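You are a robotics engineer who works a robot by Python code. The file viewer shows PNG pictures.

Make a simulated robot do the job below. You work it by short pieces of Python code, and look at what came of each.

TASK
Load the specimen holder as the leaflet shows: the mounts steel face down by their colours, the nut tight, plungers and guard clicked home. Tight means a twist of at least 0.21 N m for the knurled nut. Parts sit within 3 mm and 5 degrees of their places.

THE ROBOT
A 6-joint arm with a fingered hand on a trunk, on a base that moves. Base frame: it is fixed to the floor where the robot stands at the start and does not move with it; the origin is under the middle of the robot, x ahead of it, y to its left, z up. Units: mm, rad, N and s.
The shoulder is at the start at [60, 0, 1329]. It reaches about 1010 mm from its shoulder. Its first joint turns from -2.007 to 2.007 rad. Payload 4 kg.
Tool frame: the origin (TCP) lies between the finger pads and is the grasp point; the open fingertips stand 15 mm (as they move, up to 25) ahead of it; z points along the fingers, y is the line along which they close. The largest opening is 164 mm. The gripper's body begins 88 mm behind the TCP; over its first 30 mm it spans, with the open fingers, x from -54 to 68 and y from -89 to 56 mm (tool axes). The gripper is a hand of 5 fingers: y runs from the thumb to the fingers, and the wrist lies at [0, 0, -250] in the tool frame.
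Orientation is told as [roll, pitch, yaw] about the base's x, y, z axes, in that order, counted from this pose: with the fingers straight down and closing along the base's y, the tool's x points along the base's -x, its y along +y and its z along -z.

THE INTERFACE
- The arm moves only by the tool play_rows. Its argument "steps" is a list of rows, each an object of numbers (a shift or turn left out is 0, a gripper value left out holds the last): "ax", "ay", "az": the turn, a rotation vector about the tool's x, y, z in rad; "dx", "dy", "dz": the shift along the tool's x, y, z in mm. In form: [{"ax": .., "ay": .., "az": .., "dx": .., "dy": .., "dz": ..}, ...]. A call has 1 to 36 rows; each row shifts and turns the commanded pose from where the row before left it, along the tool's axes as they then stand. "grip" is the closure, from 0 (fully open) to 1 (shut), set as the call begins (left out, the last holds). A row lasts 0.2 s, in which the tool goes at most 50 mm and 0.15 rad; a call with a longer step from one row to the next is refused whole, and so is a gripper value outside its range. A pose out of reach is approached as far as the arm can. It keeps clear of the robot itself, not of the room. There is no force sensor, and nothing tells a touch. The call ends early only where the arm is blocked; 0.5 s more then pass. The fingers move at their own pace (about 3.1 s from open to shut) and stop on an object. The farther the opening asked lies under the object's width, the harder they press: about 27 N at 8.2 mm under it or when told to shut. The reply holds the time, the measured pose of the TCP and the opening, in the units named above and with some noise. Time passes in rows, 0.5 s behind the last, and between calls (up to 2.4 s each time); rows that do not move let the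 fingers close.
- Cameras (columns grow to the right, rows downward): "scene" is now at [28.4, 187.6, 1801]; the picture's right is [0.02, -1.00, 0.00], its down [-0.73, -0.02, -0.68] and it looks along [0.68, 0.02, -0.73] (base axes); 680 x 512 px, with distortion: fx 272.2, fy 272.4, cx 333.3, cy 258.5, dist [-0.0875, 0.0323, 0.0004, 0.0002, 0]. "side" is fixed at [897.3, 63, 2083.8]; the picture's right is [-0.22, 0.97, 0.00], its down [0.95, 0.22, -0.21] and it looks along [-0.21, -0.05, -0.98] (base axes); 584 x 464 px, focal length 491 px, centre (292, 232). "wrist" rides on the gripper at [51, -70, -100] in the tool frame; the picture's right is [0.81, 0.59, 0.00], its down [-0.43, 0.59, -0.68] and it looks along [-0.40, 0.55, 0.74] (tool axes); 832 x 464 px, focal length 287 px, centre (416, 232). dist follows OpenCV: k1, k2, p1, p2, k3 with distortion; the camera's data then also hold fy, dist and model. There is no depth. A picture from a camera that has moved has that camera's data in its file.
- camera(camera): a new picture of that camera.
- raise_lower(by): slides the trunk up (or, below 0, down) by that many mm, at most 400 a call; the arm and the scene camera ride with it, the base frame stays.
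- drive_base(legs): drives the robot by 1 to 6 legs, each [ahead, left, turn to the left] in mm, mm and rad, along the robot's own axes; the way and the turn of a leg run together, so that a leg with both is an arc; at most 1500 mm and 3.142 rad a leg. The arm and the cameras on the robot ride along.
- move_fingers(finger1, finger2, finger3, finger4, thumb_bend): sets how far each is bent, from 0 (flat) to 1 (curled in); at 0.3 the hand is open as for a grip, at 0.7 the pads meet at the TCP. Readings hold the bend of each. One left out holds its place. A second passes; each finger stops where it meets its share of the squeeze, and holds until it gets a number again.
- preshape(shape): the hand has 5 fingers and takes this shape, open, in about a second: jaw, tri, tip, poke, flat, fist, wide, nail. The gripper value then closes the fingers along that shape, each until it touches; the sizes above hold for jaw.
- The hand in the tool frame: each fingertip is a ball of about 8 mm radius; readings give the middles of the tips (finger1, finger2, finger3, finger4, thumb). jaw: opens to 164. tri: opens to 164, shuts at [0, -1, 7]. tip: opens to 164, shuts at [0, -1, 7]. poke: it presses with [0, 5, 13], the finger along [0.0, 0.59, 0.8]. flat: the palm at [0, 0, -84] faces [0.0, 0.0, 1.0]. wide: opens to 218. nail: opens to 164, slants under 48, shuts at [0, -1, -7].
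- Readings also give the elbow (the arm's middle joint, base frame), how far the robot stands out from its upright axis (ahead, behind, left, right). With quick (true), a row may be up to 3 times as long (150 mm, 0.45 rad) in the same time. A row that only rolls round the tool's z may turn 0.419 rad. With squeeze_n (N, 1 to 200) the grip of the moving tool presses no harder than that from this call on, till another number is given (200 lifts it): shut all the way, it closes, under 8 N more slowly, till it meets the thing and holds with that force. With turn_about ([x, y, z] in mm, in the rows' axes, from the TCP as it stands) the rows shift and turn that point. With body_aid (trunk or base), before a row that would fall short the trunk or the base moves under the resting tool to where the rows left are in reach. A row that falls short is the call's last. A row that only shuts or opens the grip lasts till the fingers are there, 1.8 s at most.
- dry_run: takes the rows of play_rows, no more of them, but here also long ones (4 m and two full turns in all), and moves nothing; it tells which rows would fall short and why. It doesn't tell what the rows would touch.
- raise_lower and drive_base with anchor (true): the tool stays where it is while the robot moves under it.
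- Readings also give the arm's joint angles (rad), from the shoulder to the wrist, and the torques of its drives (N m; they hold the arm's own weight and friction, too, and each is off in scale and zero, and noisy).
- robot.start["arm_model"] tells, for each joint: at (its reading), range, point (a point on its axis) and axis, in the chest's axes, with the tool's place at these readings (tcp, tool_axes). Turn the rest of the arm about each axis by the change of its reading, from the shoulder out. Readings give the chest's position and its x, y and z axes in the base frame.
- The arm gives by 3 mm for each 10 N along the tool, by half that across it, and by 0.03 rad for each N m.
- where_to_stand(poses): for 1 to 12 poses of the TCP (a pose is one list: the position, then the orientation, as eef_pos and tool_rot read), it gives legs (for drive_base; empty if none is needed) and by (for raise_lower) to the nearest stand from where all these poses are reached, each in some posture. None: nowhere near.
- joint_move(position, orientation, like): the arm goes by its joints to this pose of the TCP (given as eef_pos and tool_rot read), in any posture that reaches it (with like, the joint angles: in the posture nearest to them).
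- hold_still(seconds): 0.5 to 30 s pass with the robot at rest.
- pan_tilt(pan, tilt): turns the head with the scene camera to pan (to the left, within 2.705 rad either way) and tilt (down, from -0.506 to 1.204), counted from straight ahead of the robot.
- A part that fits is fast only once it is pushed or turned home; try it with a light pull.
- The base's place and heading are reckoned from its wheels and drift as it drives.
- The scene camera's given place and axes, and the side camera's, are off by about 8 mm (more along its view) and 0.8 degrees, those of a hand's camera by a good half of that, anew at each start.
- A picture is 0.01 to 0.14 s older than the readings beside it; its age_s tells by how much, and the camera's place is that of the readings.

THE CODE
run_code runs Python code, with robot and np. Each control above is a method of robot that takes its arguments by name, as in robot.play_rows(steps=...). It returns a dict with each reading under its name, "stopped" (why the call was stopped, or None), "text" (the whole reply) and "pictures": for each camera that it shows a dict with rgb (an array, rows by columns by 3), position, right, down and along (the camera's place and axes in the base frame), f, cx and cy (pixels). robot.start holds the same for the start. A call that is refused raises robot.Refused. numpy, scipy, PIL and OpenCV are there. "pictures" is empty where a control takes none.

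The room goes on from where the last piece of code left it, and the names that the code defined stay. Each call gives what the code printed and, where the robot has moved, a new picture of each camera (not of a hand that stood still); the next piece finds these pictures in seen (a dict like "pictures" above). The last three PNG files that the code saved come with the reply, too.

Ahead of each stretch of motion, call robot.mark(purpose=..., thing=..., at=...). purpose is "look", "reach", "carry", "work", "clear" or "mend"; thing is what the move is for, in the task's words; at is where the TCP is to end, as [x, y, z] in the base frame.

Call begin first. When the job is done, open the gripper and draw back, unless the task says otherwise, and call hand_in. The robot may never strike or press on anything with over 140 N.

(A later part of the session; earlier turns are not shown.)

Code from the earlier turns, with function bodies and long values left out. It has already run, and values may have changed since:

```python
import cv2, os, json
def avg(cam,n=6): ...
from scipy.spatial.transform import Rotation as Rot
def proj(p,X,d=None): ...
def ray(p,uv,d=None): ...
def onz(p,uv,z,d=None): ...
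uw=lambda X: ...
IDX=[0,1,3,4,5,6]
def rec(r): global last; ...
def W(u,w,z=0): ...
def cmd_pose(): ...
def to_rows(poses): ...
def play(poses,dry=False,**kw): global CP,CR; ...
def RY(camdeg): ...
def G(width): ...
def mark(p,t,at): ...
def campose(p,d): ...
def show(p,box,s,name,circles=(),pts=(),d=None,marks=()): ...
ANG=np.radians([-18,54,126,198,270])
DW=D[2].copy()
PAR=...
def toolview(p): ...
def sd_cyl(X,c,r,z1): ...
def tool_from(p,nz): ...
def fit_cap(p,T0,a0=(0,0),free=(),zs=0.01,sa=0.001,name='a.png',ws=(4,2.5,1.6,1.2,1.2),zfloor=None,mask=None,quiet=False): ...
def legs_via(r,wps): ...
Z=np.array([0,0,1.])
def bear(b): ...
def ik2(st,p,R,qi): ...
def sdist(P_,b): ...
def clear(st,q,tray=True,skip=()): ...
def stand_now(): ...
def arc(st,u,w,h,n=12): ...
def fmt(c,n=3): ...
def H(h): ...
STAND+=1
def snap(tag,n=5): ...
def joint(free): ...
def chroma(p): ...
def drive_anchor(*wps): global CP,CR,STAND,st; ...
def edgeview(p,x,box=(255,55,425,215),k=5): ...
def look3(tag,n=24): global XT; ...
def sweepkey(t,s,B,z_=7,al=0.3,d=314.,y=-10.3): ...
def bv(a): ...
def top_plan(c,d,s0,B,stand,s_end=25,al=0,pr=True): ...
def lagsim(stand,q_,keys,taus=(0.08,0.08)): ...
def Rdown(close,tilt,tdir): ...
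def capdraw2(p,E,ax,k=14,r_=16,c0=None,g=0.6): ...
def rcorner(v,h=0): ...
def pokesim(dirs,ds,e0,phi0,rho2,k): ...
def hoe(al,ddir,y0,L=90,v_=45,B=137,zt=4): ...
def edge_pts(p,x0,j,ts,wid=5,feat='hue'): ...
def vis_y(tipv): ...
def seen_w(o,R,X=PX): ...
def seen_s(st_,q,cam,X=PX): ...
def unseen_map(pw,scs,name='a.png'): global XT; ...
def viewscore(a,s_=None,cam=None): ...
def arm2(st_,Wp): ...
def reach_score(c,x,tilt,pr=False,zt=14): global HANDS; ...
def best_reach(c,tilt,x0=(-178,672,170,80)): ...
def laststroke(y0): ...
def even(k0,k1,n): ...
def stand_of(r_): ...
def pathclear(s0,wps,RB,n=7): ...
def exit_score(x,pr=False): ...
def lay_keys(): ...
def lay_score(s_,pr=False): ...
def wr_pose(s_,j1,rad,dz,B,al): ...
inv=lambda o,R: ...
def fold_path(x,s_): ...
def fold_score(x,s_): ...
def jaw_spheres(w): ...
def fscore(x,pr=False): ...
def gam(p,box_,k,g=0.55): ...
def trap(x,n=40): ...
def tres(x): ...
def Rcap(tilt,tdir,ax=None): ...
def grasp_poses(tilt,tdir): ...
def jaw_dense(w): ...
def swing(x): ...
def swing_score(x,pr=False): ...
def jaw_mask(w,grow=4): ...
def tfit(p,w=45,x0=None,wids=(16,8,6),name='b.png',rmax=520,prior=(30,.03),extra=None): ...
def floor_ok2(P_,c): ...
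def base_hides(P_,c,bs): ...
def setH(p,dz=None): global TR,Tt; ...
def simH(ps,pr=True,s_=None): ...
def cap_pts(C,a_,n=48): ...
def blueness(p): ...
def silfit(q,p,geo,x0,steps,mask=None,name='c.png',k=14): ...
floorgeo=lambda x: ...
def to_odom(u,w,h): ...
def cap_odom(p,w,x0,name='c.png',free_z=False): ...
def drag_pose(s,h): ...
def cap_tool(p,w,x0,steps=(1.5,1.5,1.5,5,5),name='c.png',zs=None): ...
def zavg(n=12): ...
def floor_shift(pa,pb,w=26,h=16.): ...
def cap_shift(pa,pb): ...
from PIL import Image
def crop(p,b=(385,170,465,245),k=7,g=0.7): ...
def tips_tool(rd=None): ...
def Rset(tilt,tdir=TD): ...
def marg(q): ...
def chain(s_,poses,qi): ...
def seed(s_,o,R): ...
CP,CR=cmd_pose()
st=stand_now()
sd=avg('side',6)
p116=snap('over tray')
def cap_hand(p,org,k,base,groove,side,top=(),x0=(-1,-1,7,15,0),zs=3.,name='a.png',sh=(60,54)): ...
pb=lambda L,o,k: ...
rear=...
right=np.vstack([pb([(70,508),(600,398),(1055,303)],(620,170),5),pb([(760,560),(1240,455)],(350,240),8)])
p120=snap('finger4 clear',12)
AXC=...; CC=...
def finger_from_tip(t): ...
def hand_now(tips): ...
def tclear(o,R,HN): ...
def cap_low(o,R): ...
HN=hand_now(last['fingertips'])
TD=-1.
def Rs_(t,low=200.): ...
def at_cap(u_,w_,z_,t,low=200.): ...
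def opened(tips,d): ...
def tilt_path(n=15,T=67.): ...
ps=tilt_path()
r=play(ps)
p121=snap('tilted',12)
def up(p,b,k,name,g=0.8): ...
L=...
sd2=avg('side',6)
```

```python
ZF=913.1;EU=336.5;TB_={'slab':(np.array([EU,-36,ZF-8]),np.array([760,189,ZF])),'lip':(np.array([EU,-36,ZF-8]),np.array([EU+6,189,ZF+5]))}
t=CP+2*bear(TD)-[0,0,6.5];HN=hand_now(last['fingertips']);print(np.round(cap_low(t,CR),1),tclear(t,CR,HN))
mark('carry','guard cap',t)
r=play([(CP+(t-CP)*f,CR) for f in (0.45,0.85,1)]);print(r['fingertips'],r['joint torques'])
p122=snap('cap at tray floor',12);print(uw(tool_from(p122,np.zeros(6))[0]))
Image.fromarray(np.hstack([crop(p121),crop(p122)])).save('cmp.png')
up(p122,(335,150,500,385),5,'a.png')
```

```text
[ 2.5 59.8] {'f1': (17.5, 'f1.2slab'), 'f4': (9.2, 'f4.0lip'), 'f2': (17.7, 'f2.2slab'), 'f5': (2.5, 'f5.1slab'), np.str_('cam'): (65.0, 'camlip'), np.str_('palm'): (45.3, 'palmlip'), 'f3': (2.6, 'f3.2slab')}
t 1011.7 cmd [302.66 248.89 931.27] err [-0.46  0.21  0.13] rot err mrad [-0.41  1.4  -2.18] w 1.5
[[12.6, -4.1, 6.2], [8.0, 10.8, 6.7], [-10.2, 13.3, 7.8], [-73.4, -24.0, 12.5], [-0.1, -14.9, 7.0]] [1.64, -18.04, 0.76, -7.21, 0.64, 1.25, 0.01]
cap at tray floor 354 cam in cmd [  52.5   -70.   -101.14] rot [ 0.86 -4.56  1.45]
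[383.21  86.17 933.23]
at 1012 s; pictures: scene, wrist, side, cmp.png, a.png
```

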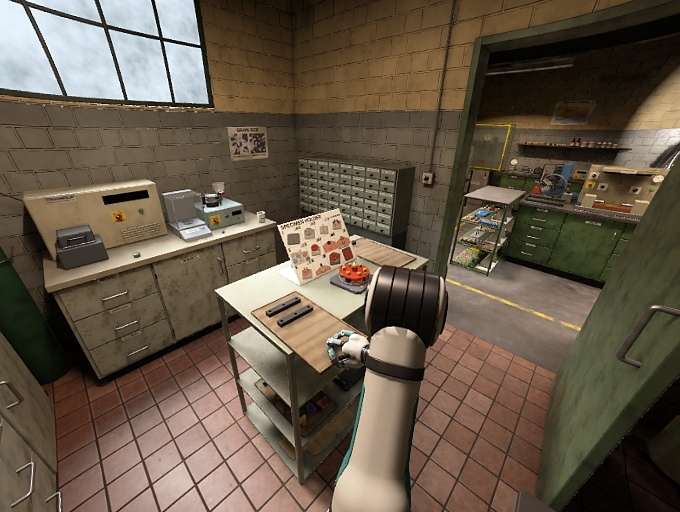

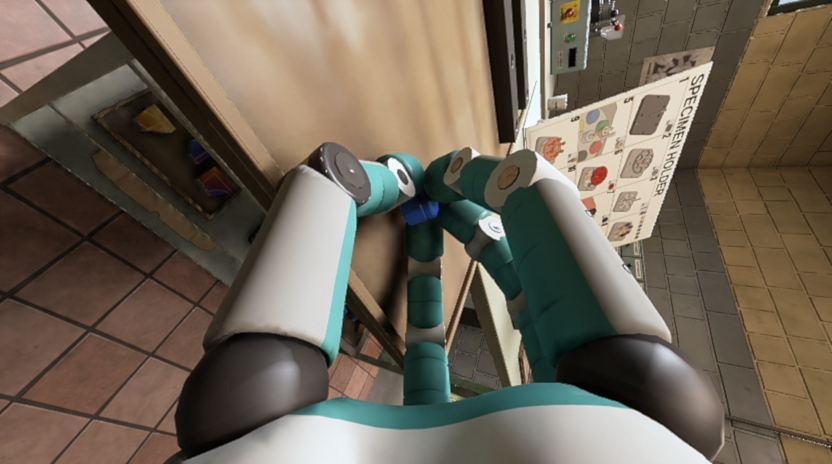

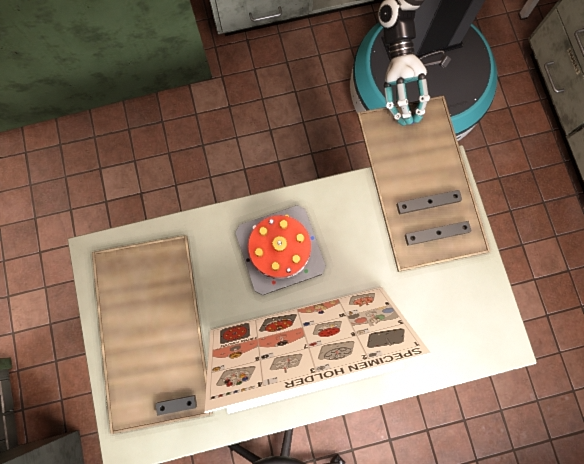

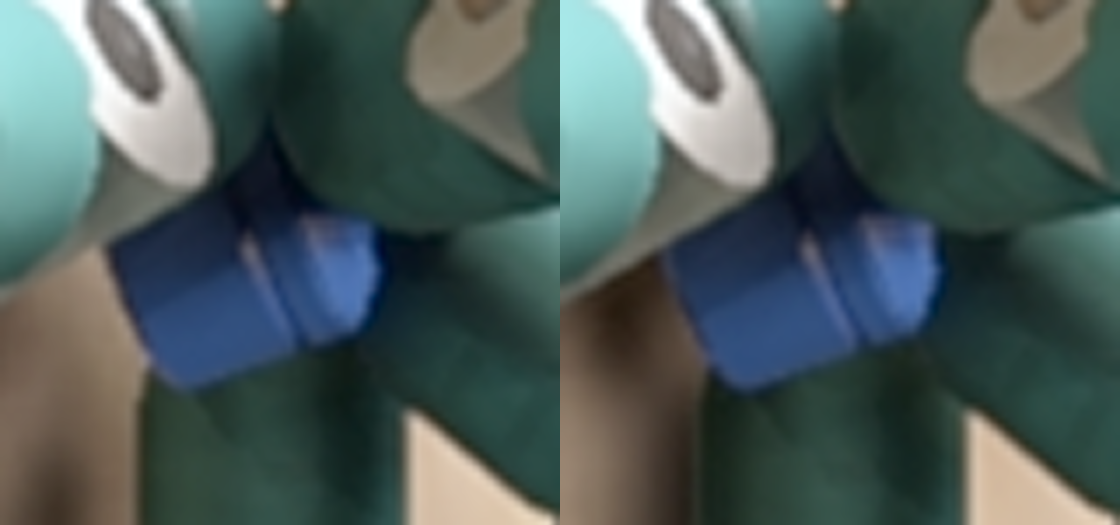

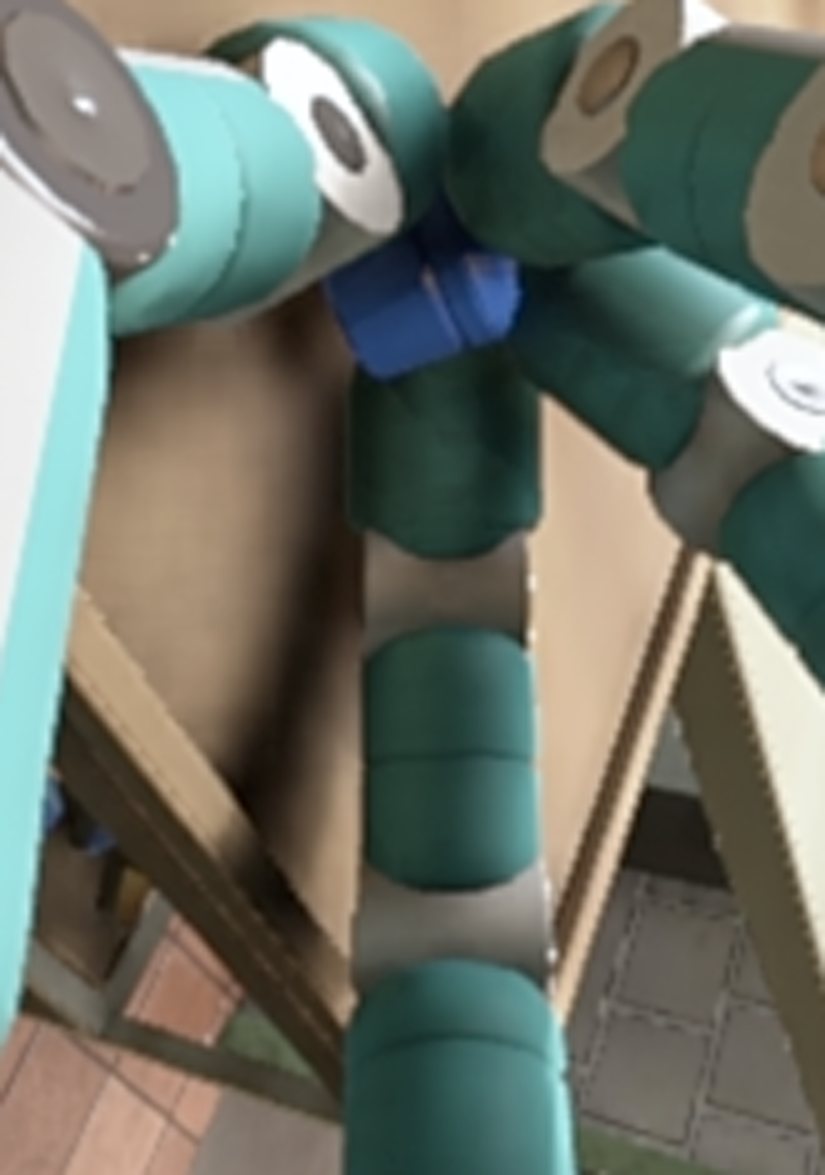

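```python
for p_ in (p121,p122):
    o,R=tool_from(p_,np.zeros(6));B=o+R@(CC-7.45*AXC);pl=finger_from_tip(last['fingertips'][2]);e=np.array([np.cos(ANG[2]),np.sin(ANG[2])])
    F3=[o+R@np.r_[e*a[0],a[1]] for a in (pl[3],pl[2],(pl[1]+pl[2])/2,pl[1])]
    for zf in (912.5,914.5,916.5): print(zf,'cap base',proj(p_,np.r_[B[:2],zf],DW).round(1).tolist(),'f3',proj(p_,np.array([np.r_[f[:2],zf] for f in F3]),DW).round().tolist())
    g=cv2.GaussianBlur(p_['rgb'].astype(np.float32).mean(2),(0,0),1.2)
    print('darkest columns',[(y,int(365+np.argmin(g[y,365:403]))) for y in (214,240,250,260,270,280,290,300)])
```

```text
912.5 cap base [[378.3, 208.0]] f3 [[394.0, 227.0], [391.0, 268.0], [383.0, 298.0], [375.0, 329.0]]
914.5 cap base [[381.6, 208.1]] f3 [[397.0, 227.0], [394.0, 268.0], [386.0, 298.0], [378.0, 330.0]]
916.5 cap base [[384.9, 208.2]] f3 [[401.0, 227.0], [397.0, 269.0], [389.0, 299.0], [382.0, 331.0]]
darkest columns [(214, 374), (240, 393), (250, 392), (260, 391), (270, 388), (280, 385), (290, 381), (300, 377)]
912.5 cap base [[388.3, 208.4]] f3 [[404.0, 228.0], [400.0, 269.0], [393.0, 300.0], [385.0, 332.0]]
914.5 cap base [[391.7, 208.5]] f3 [[407.0, 228.0], [403.0, 270.0], [396.0, 300.0], [388.0, 333.0]]
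916.5 cap base [[395.2, 208.6]] f3 [[410.0, 228.0], [406.0, 270.0], [399.0, 301.0], [392.0, 334.0]]
darkest columns [(214, 393), (240, 402), (250, 402), (260, 401), (270, 399), (280, 395), (290, 392), (300, 388)]
at 1012 s; pictures: none, as the robot has not moved
```

```python
mark('clear','guard cap',CP)
r=rec(robot.move_fingers(finger1=0.63,finger2=0.63,finger3=0.625,thumb_bend=0.63));print(r['fingertips'],r['bend'],r['joint torques'])
p123=snap('cap released',12)
Image.fromarray(np.hstack([crop(p122,(370,160,470,255),6),crop(p123,(370,160,470,255),6)])).save('cmp.png')
```

```text
[[16.4, -4.6, 5.9], [9.7, 13.9, 7.0], [-11.9, 17.2, 8.1], [-83.1, -27.2, 9.5], [0.4, -22.6, 6.6]] [0.65, 0.65, 0.63, 0.31, 0.63] [0.99, -17.66, 1.07, -7.09, 0.61, 1.07, 0.16]
cap released 355 cam in cmd [  52.63  -70.05 -101.13] rot [ 1.01 -4.66  0.89]
at 1013 s; pictures: scene, wrist, side, cmp.png
```

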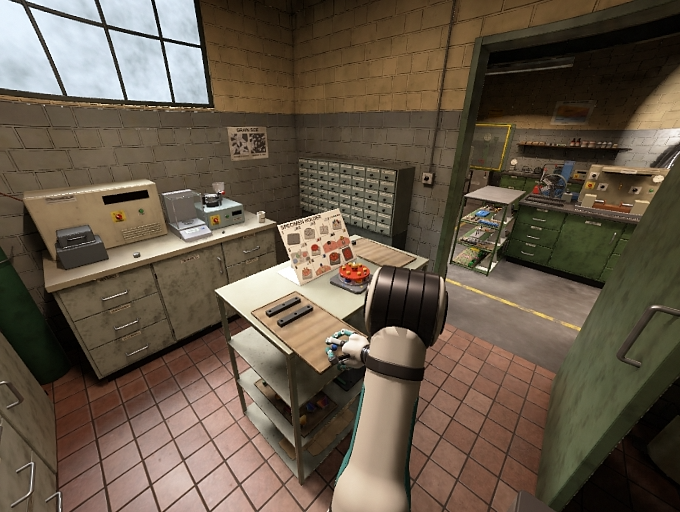

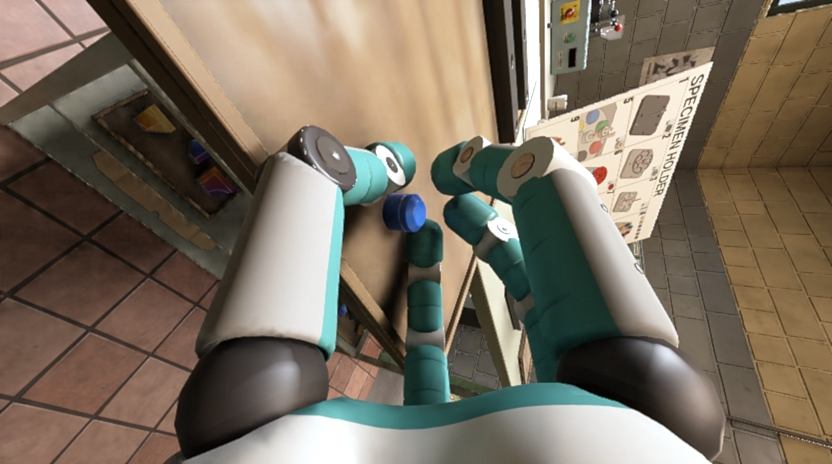

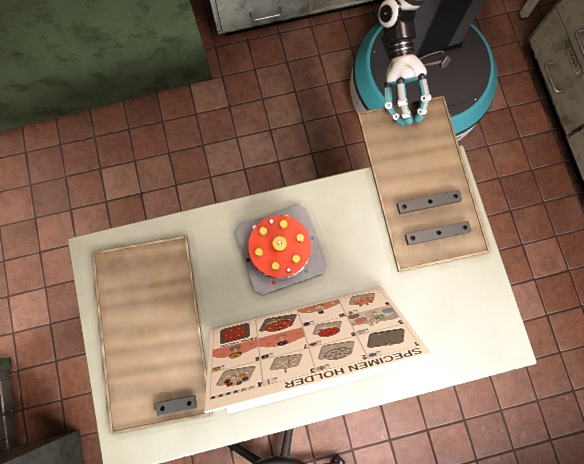

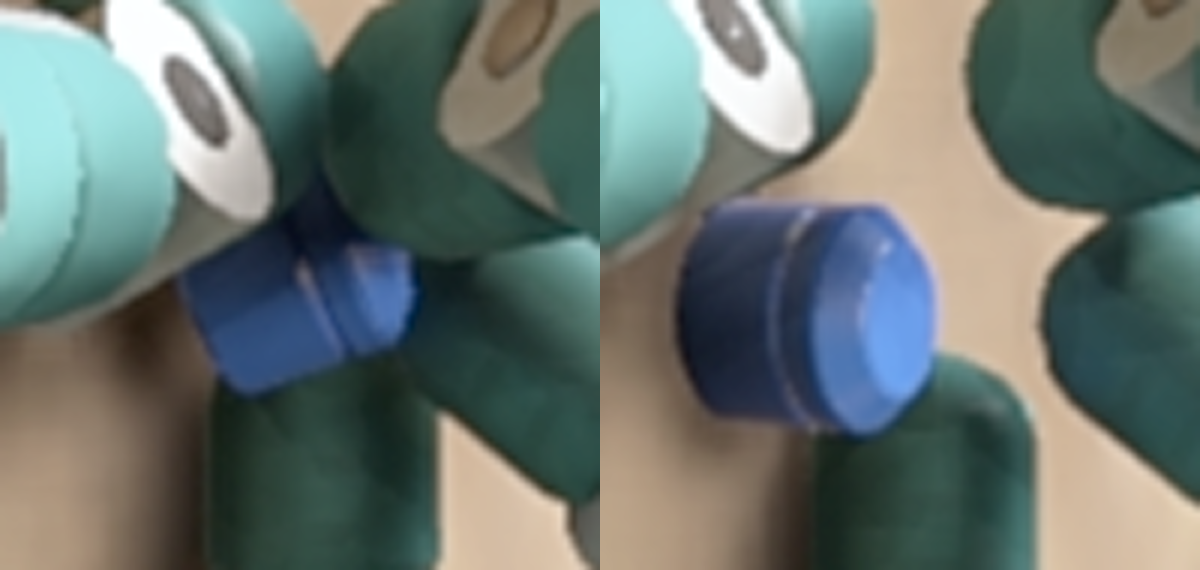

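```python
o,R=tool_from(p123,np.zeros(6));e123=o-CP
def capgeo(x): return np.r_[x[:2],x[2]+7.45],Z.copy()
X0=onz(p123,(404,213),914.5+7.45,DW)
xs=silfit(p123,p123,capgeo,[X0[0],X0[1],914.5],[1.5,1.5,1.],name='c.png')
print(uw(np.r_[xs[:2],xs[2]]),'arm err',uw(e123))
CAPB=np.r_[xs[:2],xs[2]]-e123;print('cap base in cmd frame',uw(CAPB))
HN=hand_now(last['fingertips'])
def capclear(o,R,HN):
    S,N=HN;d=sd_cyl(o+S[:,:3]@R.T,CAPB,8.95,CAPB[2]+14.9)-S[:,3];return round(float(d.min()),1),str(N[d.argmin()])
print(capclear(CP,CR,HN),tclear(CP,CR,HN))
for s_ in [(40,-200,3.8,1077),(40,-200,3.8,1180),(20,-170,3.8,1077),(20,-170,3.8,1180),(60,-230,3.8,1077),(20,-120,3.8,1180)]:
    out=[]
    for o_,R_ in ((W(378,87,928),Rs_(0,199.)),(W(378,87,985),Rs_(0,199.)),(W(624,-320,1060),RY(158)),(W(624,-320,1010),RY(158)),(W(245,78,923),RY(126.07)),(W(472,66,923),RY(126.07))):
        q=seed(s_,o_,R_);out.append(None if q is None else np.degrees(q[[0,1,3,5,6]]).round().astype(int).tolist())
    print(s_,out)
```

```text
fit [303.7 249.6 915.2] cost 131.5
[383.73  85.37 915.21] arm err [0.8  0.98 2.09]
cap base in cmd frame [382.93  84.39 913.12]
(2.7, 'f3.2') {'f1': (20.4, 'f1.2slab'), 'f4': (14.3, 'f4.0slab'), 'f2': (20.2, 'f2.2slab'), 'f5': (-0.0, 'f5.1slab'), np.str_('cam'): (65.0, 'camlip'), np.str_('palm'): (45.3, 'palmlip'), 'f3': (1.4, 'f3.2slab')}
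(40, -200, 3.8, 1077) [[-42, 6, 127, 47, 117], [-42, 0, 124, 56, 117], [17, 18, 91, 71, -27], [17, 20, 95, 65, -27], [-58, -7, 142, 45, 80], [-31, 15, 117, 49, 53]]
(40, -200, 3.8, 1180) [[-42, 19, 129, 32, 117], [-42, 11, 129, 40, 117], [17, 23, 98, 58, -27], [17, 27, 100, 52, -27], [-58, 10, 144, 26, 80], [-31, 26, 118, 35, 53]]
(20, -170, 3.8, 1077) [[-36, 5, 128, 47, 112], [-36, 0, 125, 56, 112], [20, 22, 85, 73, -30], [20, 24, 89, 67, -30], [-52, -9, 144, 45, 74], [-27, 15, 116, 49, 48]]
(20, -170, 3.8, 1180) [[-36, 18, 130, 31, 112], [-36, 11, 130, 40, 112], [20, 27, 92, 60, -30], [20, 31, 95, 55, -30], [-52, 9, 147, 25, 74], [-27, 26, 118, 35, 48]]
(60, -230, 3.8, 1077) [[-47, 7, 125, 47, 122], [-47, 2, 122, 56, 122], [14, 14, 96, 70, -25], [14, 16, 101, 63, -25], [-64, -4, 139, 45, 85], [-36, 15, 116, 49, 57]]
(20, -120, 3.8, 1180) [[-30, 15, 136, 29, 106], [-30, 7, 135, 39, 106], [24, 30, 89, 62, -35], [24, 33, 91, 56, -35], None, [-21, 24, 123, 34, 43]]
at 1013 s; pictures: c.png
```

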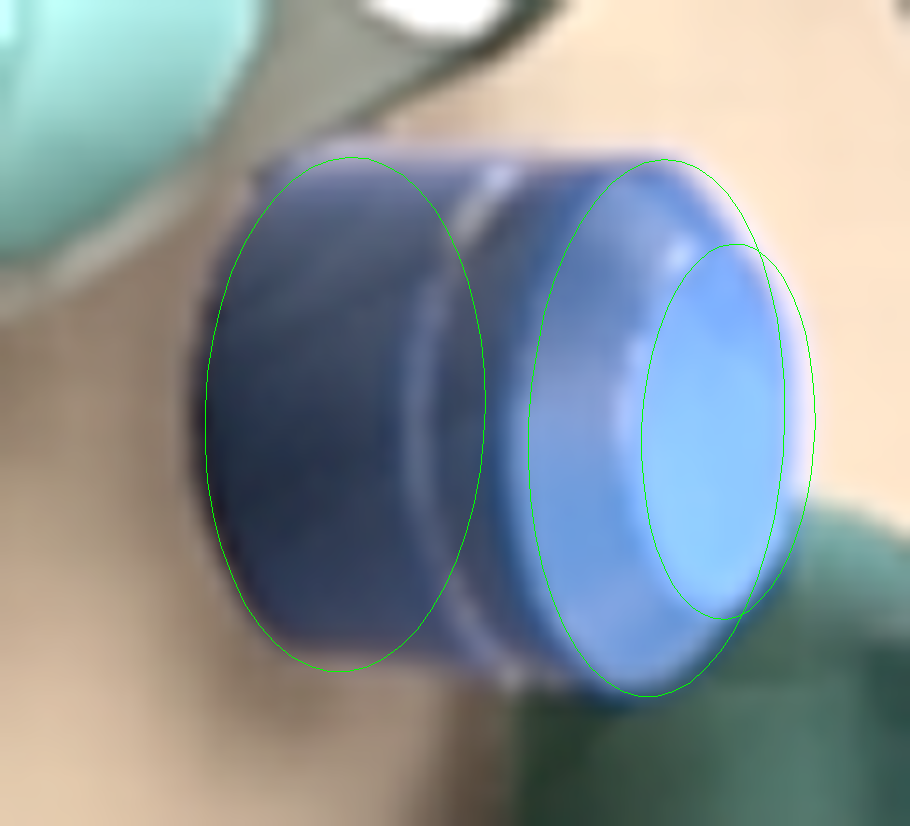

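```python
P0=uw(CP+CR@CC);print(P0)
from scipy.interpolate import PchipInterpolator as PI
key=np.array([[0,P0[0],P0[1],P0[2],67],[0.16,P0[0]-4,P0[1]-1.0,P0[2]+9,64.5],[0.32,P0[0]-11,P0[1]-1.5,P0[2]+21,55],[0.6,P0[0]-14,P0[1]-1,P0[2]+33,29],[1,381,87,966,0]])
f_=PI(key[:,0],key[:,1:]);n=14
ps=[at_cap(*f_(s),199.) for s in np.linspace(0,1,n+1)[1:]]
for s in np.linspace(0,1,29):
    o,R=at_cap(*f_(s),199.);print(round(s,2),uw(o).round(1),capclear(o,R,HN),min(tclear(o,R,HN).values()))
rows=to_rows(ps);print(np.round([[np.linalg.norm([r_[k] for k in('ax','ay','az')]) for r_ in rows]],2))
print(robot.dry_run(steps=rows)['text'].split('fingertips')[0])
```

```text
[387.    87.47 926.5 ]
0.0 [382.5  85.3 931.3] (2.7, 'f3.2') (-0.0, 'f5.1slab')
0.04 [381.8  85.  933. ] (2.9, 'f3.2') (1.8, 'f5.1slab')
0.07 [381.1  84.8 935. ] (3.0, 'f3.2') (3.8, 'f5.1slab')
0.11 [380.2  84.5 937.1] (3.1, 'f3.2') (6.1, 'f5.1slab')
0.14 [379.2  84.3 939.3] (3.4, 'f3.2') (8.5, 'f5.1slab')
0.18 [378.   84.2 941.8] (4.3, 'f3.2') (11.2, 'f5.2slab')
0.21 [376.5  84.  944.7] (5.8, 'f3.2') (11.0, 'f4.1lip')
0.25 [374.8  83.9 947.8] (8.0, 'f3.2') (10.7, 'f4.1slab')
0.29 [373.3  83.8 950.7] (10.3, 'f3.2') (11.1, 'f4.1slab')
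0.32 [372.5  83.8 953.2] (12.3, 'f3.2') (11.2, 'f4.1lip')
0.36 [372.2  83.8 955.3] (14.0, 'f3.2') (12.3, 'f4.2slab')
0.39 [371.9  83.8 957.3] (15.7, 'f3.2') (13.5, 'f4.2lip')
0.43 [371.8  83.9 959.2] (17.3, 'f3.2') (15.2, 'f4.2lip')
0.46 [371.7  83.9 961. ] (18.9, 'f3.2') (17.3, 'f4.2slab')
0.5 [371.8  84.  962.6] (20.4, 'f3.2') (19.8, 'f4.2slab')
0.54 [371.9  84.1 964. ] (21.7, 'f3.2') (23.1, 'f4.2slab')
0.57 [372.1  84.2 965.2] (22.8, 'f3.2') (26.1, 'f4.2slab')
0.61 [372.4  84.2 966.2] (23.8, 'f3.2') (28.5, 'f4.2lip')
0.64 [372.9  84.3 967.1] (24.6, 'f3.2') (30.7, 'f4.2lip')
0.68 [373.4  84.3 967.9] (25.4, 'f3.2') (32.9, 'f4.2lip')
0.71 [374.1  84.4 968.7] (26.2, 'f3.2') (35.3, 'f4.2lip')
0.75 [374.9  84.4 969.5] (26.9, 'f3.2') (37.6, 'f4.2lip')
0.79 [375.8  84.4 970.1] (27.6, 'f3.2') (39.7, 'f3.2slab')
0.82 [376.9  84.5 970.7] (28.2, 'f3.2') (40.4, 'f3.2slab')
0.86 [378.   84.5 971.2] (28.7, 'f3.2') (41.1, 'f3.2slab')
0.89 [379.3  84.6 971.6] (29.1, 'f3.2') (41.7, 'f3.2slab')
0.93 [380.6  84.6 971.9] (29.4, 'f3.2') (42.2, 'f3.2slab')
0.96 [382.1  84.6 972. ] (29.6, 'f3.2') (42.6, 'f3.2slab')
1.0 [383.6  84.7 972. ] (29.7, 'f3.2') (42.8, 'f3.2slab')
[[0.01 0.03 0.05 0.08 0.09 0.11 0.13 0.12 0.1  0.1  0.09 0.09 0.08 0.08]]
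every row is in reach
at 1013 s; pictures: scene, wrist, side
```

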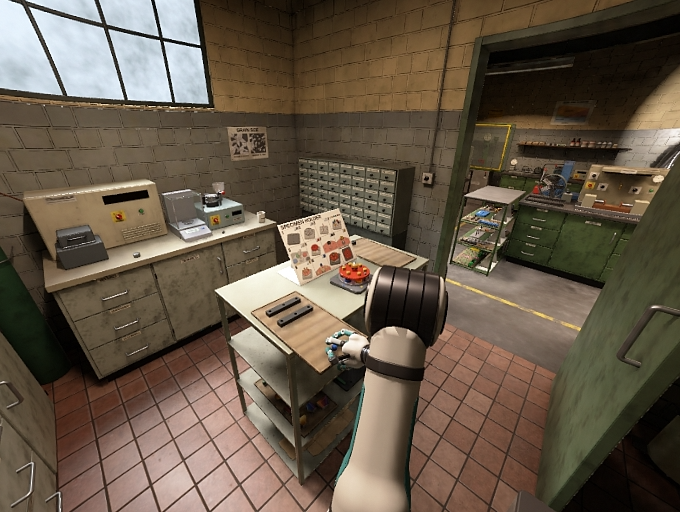

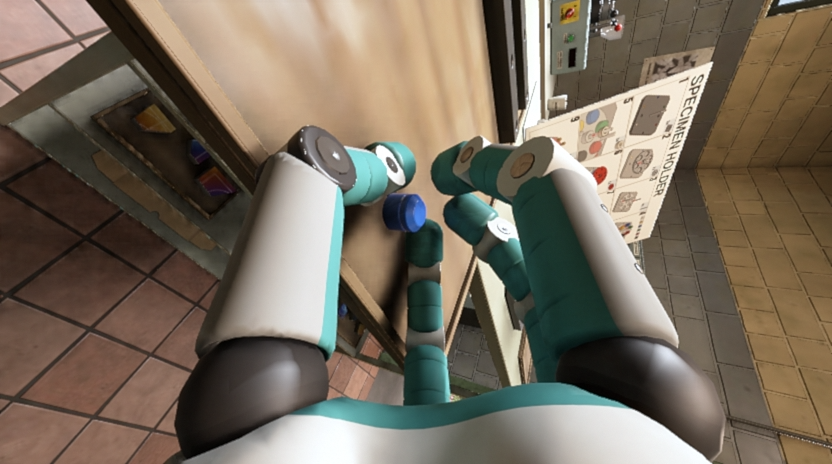

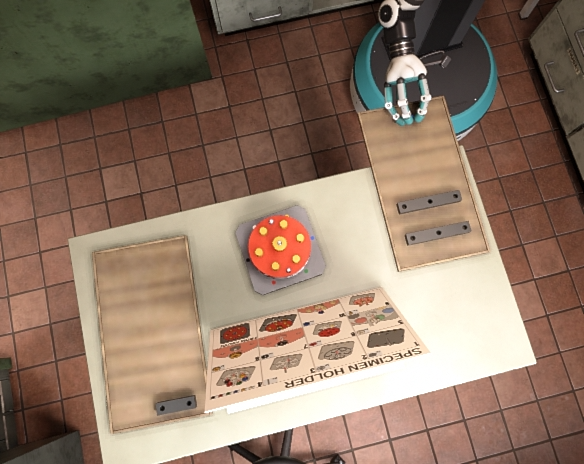

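```python
ss=np.r_[np.linspace(0,1,n+1)[1:-1],0.98,1.0]
ps=[at_cap(*f_(s),199.) for s in ss]
mark('clear','guard cap',ps[-1][0])
r=play(ps);print(r['fingertips'],r['bend'],np.degrees(r['joint angles']).round())
p124=snap('above standing cap',8)
show(p124,(330,90,520,270),5,'a.png',[(CAPB,8.95),(CAPB+[0,0,14.9],6.2)])
```

```text
t 1016.4 cmd [303.93 248.88 972.  ] err [ 3.07  0.72 -0.2 ] rot err mrad [ 2.83 -1.42  0.57] w 10.5
[[21.1, -6.8, 6.5], [13.2, 17.7, 7.4], [-13.3, 19.9, 6.1], [-110.0, -36.8, -9.0], [0.4, -22.6, 6.6]] [0.63, 0.63, 0.62, 0.09, 0.63] [47. 28.  0. 89.  0. 63. 29.]
above standing cap 356 cam in cmd [  52.86  -68.05 -100.2 ] rot [-0.97 -0.81  1.23]
at 1016 s; pictures: scene, wrist, side, a.png
```

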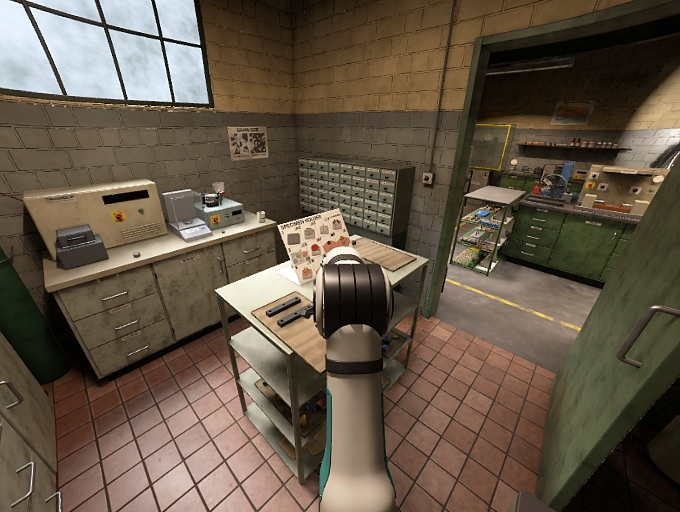

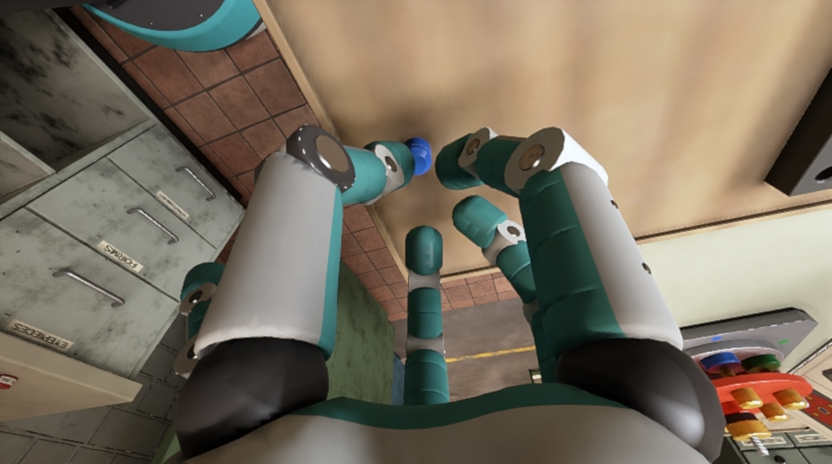

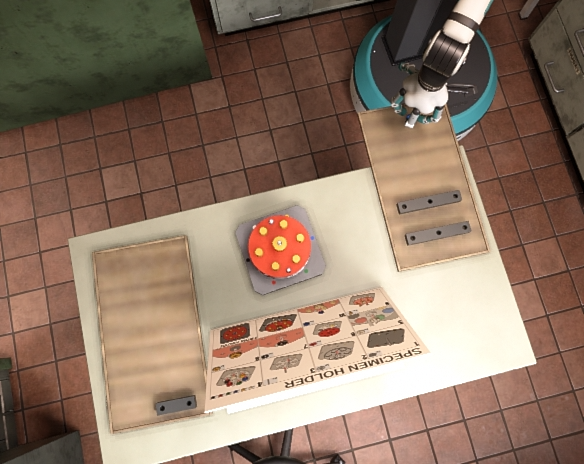

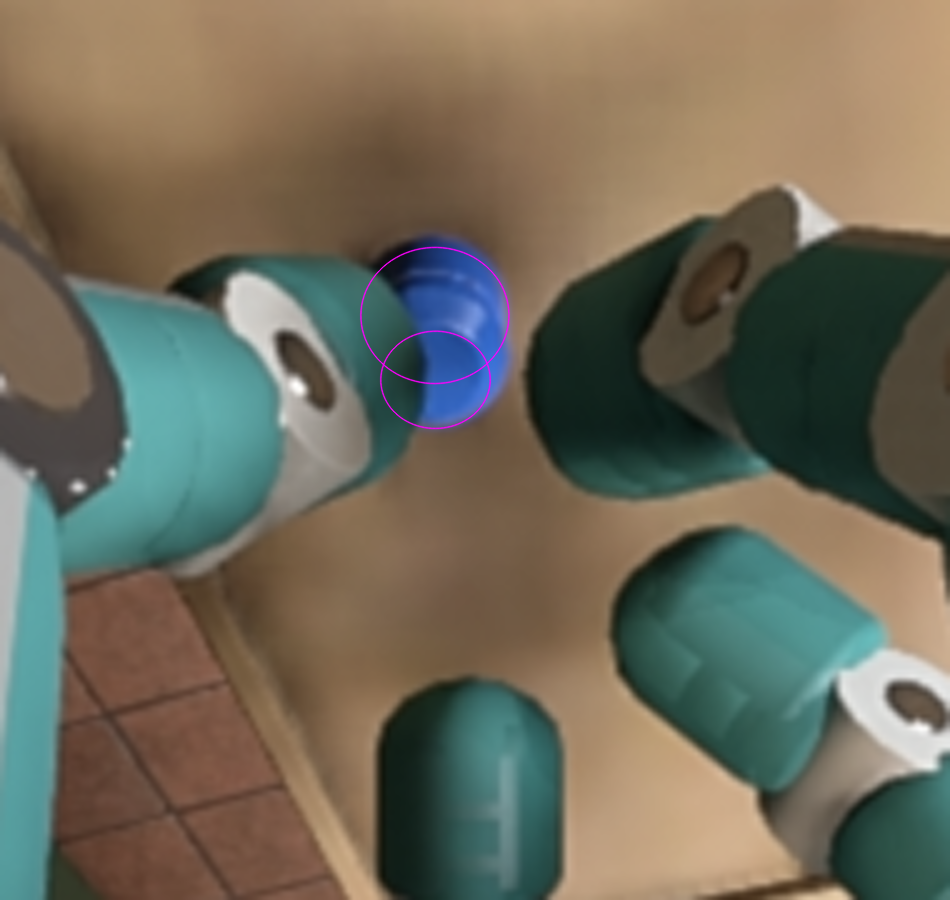

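```python
print(last['stands out'],st)
pc=avg('scene',5)
for uv in [(628,363),(668,310),(618,352)]:
    c,d=ray(pc,uv,PAR['DC']);print([uw(c+d*((u_-uw(c)[0])/uw(d)[0])).round().tolist() for u_ in(-390,-360,-330)])
fin=(45,-220,st[2]);q=np.array(last['joint angles'])
for s_ in arc(st,*fin,10):
    q,e=ik2(s_,CP,CR,q);c=[c for c in clear(s_,q,False) if c[1]!='hand'];print(np.round(s_),np.degrees(q[IDX]).round(),fmt(c),'axis-tray',sdist(np.array([[s_[0],s_[1],912.]]),TB_['slab']).round())
print(legs_via(last,[(fin[0],fin[1],H(fin[2]))]))
```

```text
[519.0, 324.0, 308.0, 488.0] (np.float64(-100.4773173962734), np.float64(474.174312556942), np.float64(3.8467120443549634), np.float64(1077.2))
[[-390.0, -697.0, 828.0], [-360.0, -568.0, 904.0], [-330.0, -440.0, 980.0]]
[[-390.0, -692.0, 1076.0], [-360.0, -564.0, 1127.0], [-330.0, -435.0, 1178.0]]
[[-390.0, -873.0, 756.0], [-360.0, -727.0, 839.0], [-330.0, -580.0, 923.0]]
[ -86.  405.    4. 1077.] [ 42.  20. 101.  -0.  59.  34.] base-rear 154 base-rearh 195 base-rearh2 216 axis-tray [474.]
[ -71.  335.    4. 1077.] [ 37.  12. 111.  -0.  56.  39.] base-rear 168 base-rearh2 192 base-rearh 247 axis-tray [433.]
[ -57.  266.    4. 1077.] [ 30.   6. 120.  -0.  55.  46.] base-rearh2 177 base-rear 183 base-table 230 axis-tray [401.]
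[ -42.  197.    4. 1077.] [ 21.  -0. 127.  -0.  54.  55.] base-rearh2 172 base-rear 197 base-table 211 axis-tray [379.]
[ -28.  127.    4. 1077.] [ 11.  -5. 132.  -0.  53.  65.] base-rearh2 178 base-table 196 base-rear 212 axis-tray [364.]
[ -13.   58.    4. 1077.] [ -0.  -8. 134.  -0.  53.  76.] base-table 182 base-rearh2 191 base-rear 226 axis-tray [350.]
[   1.  -12.    4. 1077.] [-12.  -8. 135.  -0.  53.  88.] base-table 167 base-rearh2 206 base-door 225 axis-tray [335.]
[  16.  -81.    4. 1077.] [-24.  -6. 133.   0.  53. 100.] base-table 153 base-door 188 base-rearh2 220 axis-tray [324.]
[  30. -151.    4. 1077.] [-34.  -2. 129.   0.  53. 110.] base-table 138 base-door 159 base-rearh2 235 axis-tray [327.]
[  45. -220.    4. 1077.] [-43.   4. 122.   0.  54. 119.] base-table 124 base-door 139 base-rearh2 250 axis-tray [345.]
[[96.48349809140517, -701.5904615942068, 0.0]]
at 1016 s; pictures: none, as the robot has not moved
```

```python
mark('reach','guard cap',CAPB+[0,0,16])
legs=legs_via(last,[(fin[0],fin[1],H(fin[2]))]);r=rec(robot.drive_base(legs=legs,anchor=True));STAND+=1
print(r['text'])
CP,CR=cmd_pose();st=stand_now();print(np.round(st,1),uw(CP))
p125=snap('new stand',8)
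```

```text
time_s: 1031.2
eef_pos: [303.2, 245.0, 970.8]
tool_rot: [0.001, 0.001, -2.377]
grip_width: 10.5
shape: fingers
bend: [0.63, 0.63, 0.62, 0.09, 0.63]
fingertips: [[21.1, -6.8, 6.5], [13.2, 17.7, 7.4], [-13.3, 19.9, 6.1], [-110.0, -36.8, -9.0], [0.4, -22.6, 6.6]]
joint angles: [-0.75, 0.059, 0.0, 2.136, -0.002, 0.944, 2.077]
joint torques: [1.77, -12.0, 0.75, -10.06, 0.14, 0.07, 0.01]
elbow: [199.7, -90.4, 1427.1]
trunk travel left (down, up): [-605.0, 385.0]
robot x, y, heading: [126.7, -182.8, 0.522]
stands out: [422.0, 331.0, 390.0, 308.0]
chest position: [128.4, -176.9, 1077.3]
chest axes: [[0.8674, 0.4975, -0.0005], [-0.4975, 0.8674, -0.0016], [-0.0003, 0.0017, 1.0]]
head pan, tilt: [-0.85, 0.45]
[  34.6 -215.8    3.  1077.3] [380.34  79.77 971.92]
new stand 357 cam in cmd [  52.91  -70.95 -100.68] rot [-1.54 -2.75 -0.41]
at 1031 s; pictures: scene, wrist, side
```

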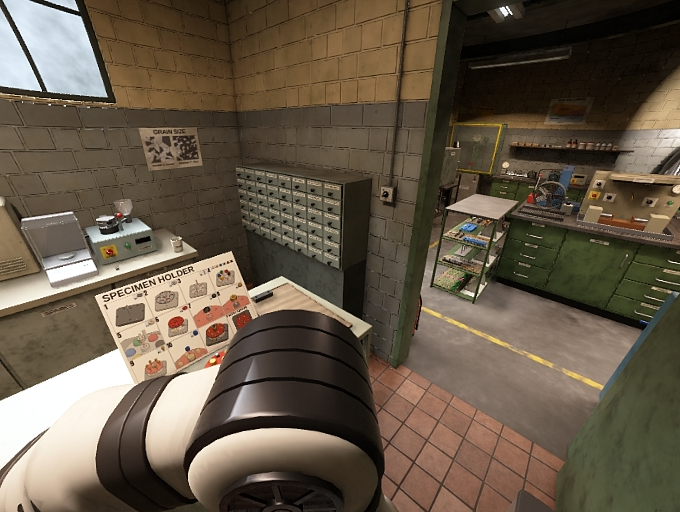

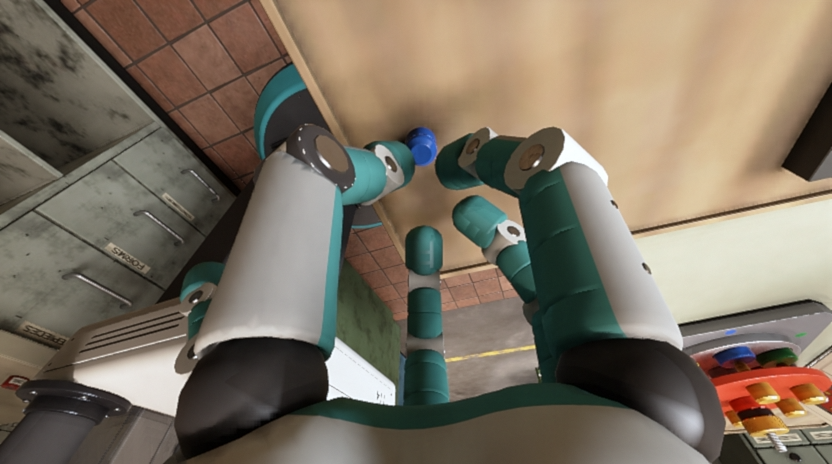

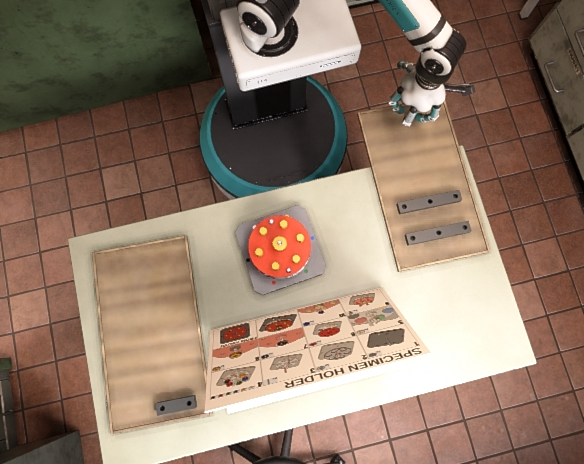

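```python
r=rec(robot.preshape(shape='tri'));SHAPE='tri';print(r['fingertips'],r['bend'],r['grip_width'],r['time_s'])
c_,R_=cmd_pose();print(c_-CP,Rot.from_matrix(R_@CR.T).as_rotvec()*1000);CP,CR=c_,R_
p126=snap('cap from above',12)
o,R=tool_from(p126,np.zeros(6));zf=o[2]-914.5;print(uw(o),zf)
T0=onz(toolview(p126),(423,151),zf-14.9,DW);a0=(R.T@[0,0,-1.])[:2];print(T0,a0)
T,C,a,D=fit_cap(p126,T0,-a0*0+a0,zfloor=zf)
T_,C_,a_,D_=fit_cap(p126,T,a[:2],zfloor=zf,zs=4,name='b.png')
```

```text
[[103.7, -34.6, -3.7], [49.9, 69.1, 7.6], [-52.3, 71.1, 8.0], [-112.5, -36.8, -11.5], [-0.1, -87.1, 8.3]] [0.13, 0.32, 0.31, 0.0, 0.32] 155.2 1032.1
[0.83 0.84 0.09] [-0.1   0.03 -0.03]
cap from above 358 cam in cmd [  51.78  -71.13 -100.51] rot [-1.52 -2.72 -0.49]
[382.97  81.62 971.56] 57.056714157378906
[ 4.54 -7.95 42.16] [-0. -0.]
top [ 2.21 -6.6  42.16] bottom [ 2.18 -6.62 57.06] tilt [-0.1 -0.1] {} [20, 24, 16, 8, 25, 20]
top [ 1.3  -5.17 46.07] bottom [ 1.27 -5.19 60.97] tilt [-0.1 -0.1] {} [20, 25, 16, 8, 26, 20]
at 1032 s; pictures: scene, wrist, side, a.png, b.png
```

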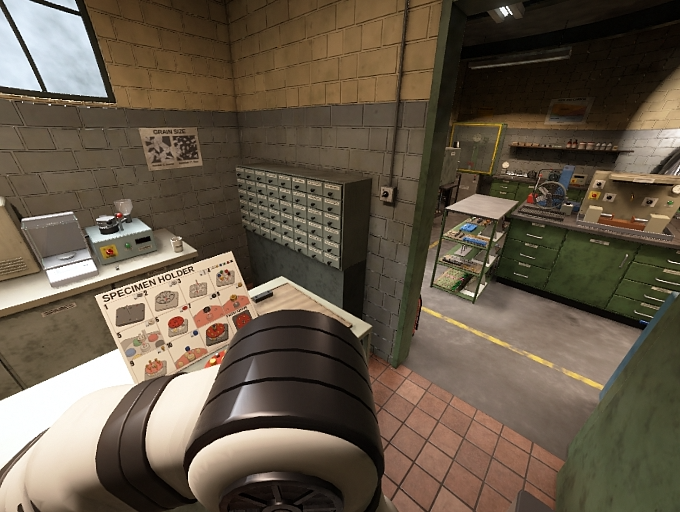

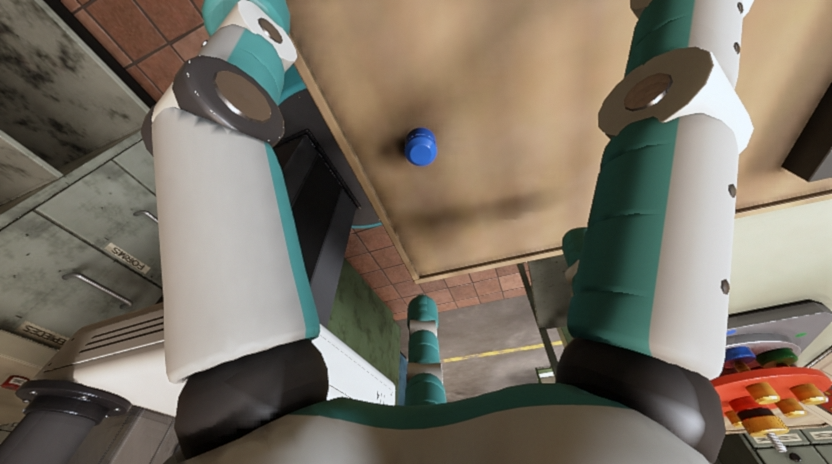

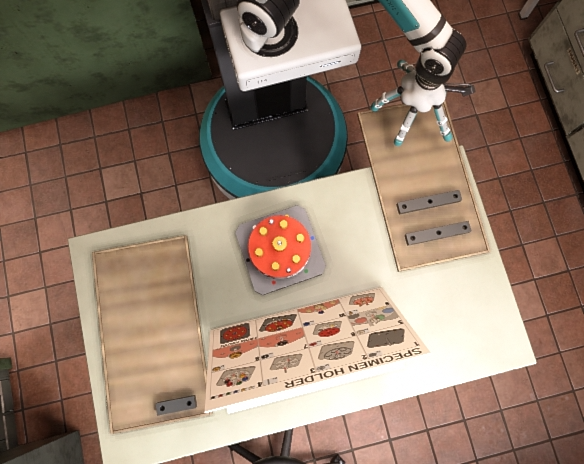

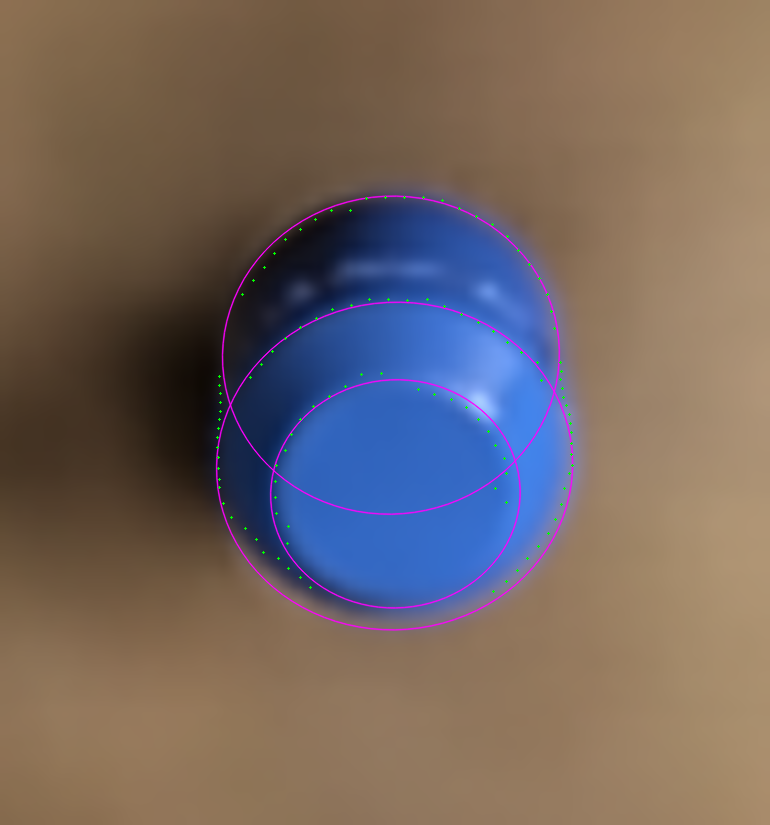

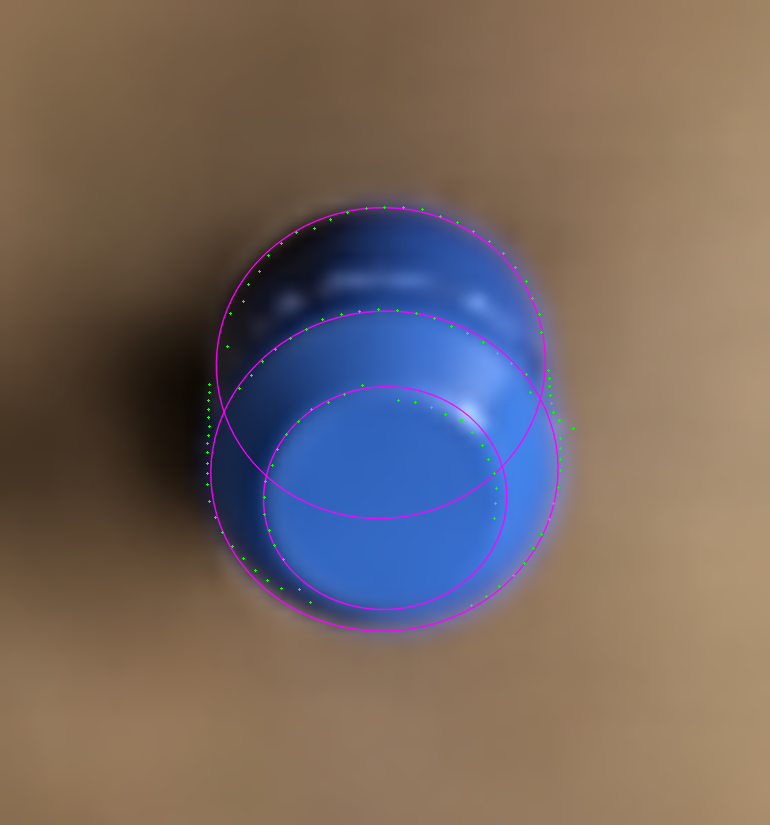

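```python
R1=RY(68.);d=R@(T-np.array([0.3,0.2,0]));t=CP+np.r_[d[:2],-(zf-19.5)]
CAPW=o+R@T;print(uw(CAPW),uw(t),np.degrees(Rot.from_matrix(R1@CR.T).as_rotvec()))
n=12;ps=[]
for s in np.linspace(0,1,n+1)[1:]:
    a_=min(1,s*2);a_=a_*a_*(3-2*a_);b_=s*s*(3-2*s)
    ps.append((np.r_[CP[:2]+(t-CP)[:2]*a_,CP[2]+(t[2]-CP[2])*b_],CR))
mark('reach','guard cap',t-[0,0,2.5])
r=play(ps,grip=G(35),squeeze_n=10);print(r['fingertips'],r['bend'],r['joint torques'])
p127=snap('around cap',12)
o,R=tool_from(p127,np.zeros(6));zf=o[2]-914.5;print(uw(o),zf,'predicted',R.T@(CAPW-o))
T,C,a,D=fit_cap(p127,np.array([0.3,0.2,zf-14.9]),(R.T@[0,0,-1.])[:2],zfloor=zf)
T_,C_,a_,D_=fit_cap(p127,T,a[:2],zfloor=zf,zs=4,name='b.png')
up(p127,(340,130,520,290),6,'c.png')
```

```text
[383.25  88.53 929.39] [381.39  87.16 934.45] [-0.07  0.15 -2.91]
t 1038.0 cmd [300.85 250.1  934.45] err [0.35 0.3  0.45] rot err mrad [-1.39  1.11 -0.63] w 35.1
[[107.8, -34.9, -6.6], [14.8, 19.8, 5.8], [-14.5, 20.2, 6.5], [-113.0, -37.4, -10.5], [-0.4, -25.1, 6.0]] [0.09, 0.62, 0.62, 0.0, 0.61] [1.69, -12.98, 0.58, -9.38, 0.06, 0.0, -0.04]
around cap 359 cam in cmd [ 51.34 -68.32 -99.96] rot [ 0.61 -5.54 -2.24]
[383.11  85.9  933.45] 18.94724302565487 predicted [ 0.91 -2.48  4.05]
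top [ 2.02 -0.25  4.05] bottom [ 2.04 -0.24 18.95] tilt [0.1 0. ] {} [12, 14, 5, 4, 13, 13]
top [-1.5   3.91 11.82] bottom [-1.48  3.92 26.72] tilt [0.1 0. ] {} [12, 14, 4, 4, 13, 11]
at 1038 s; pictures: scene, wrist, side, a.png, b.png, c.png
```

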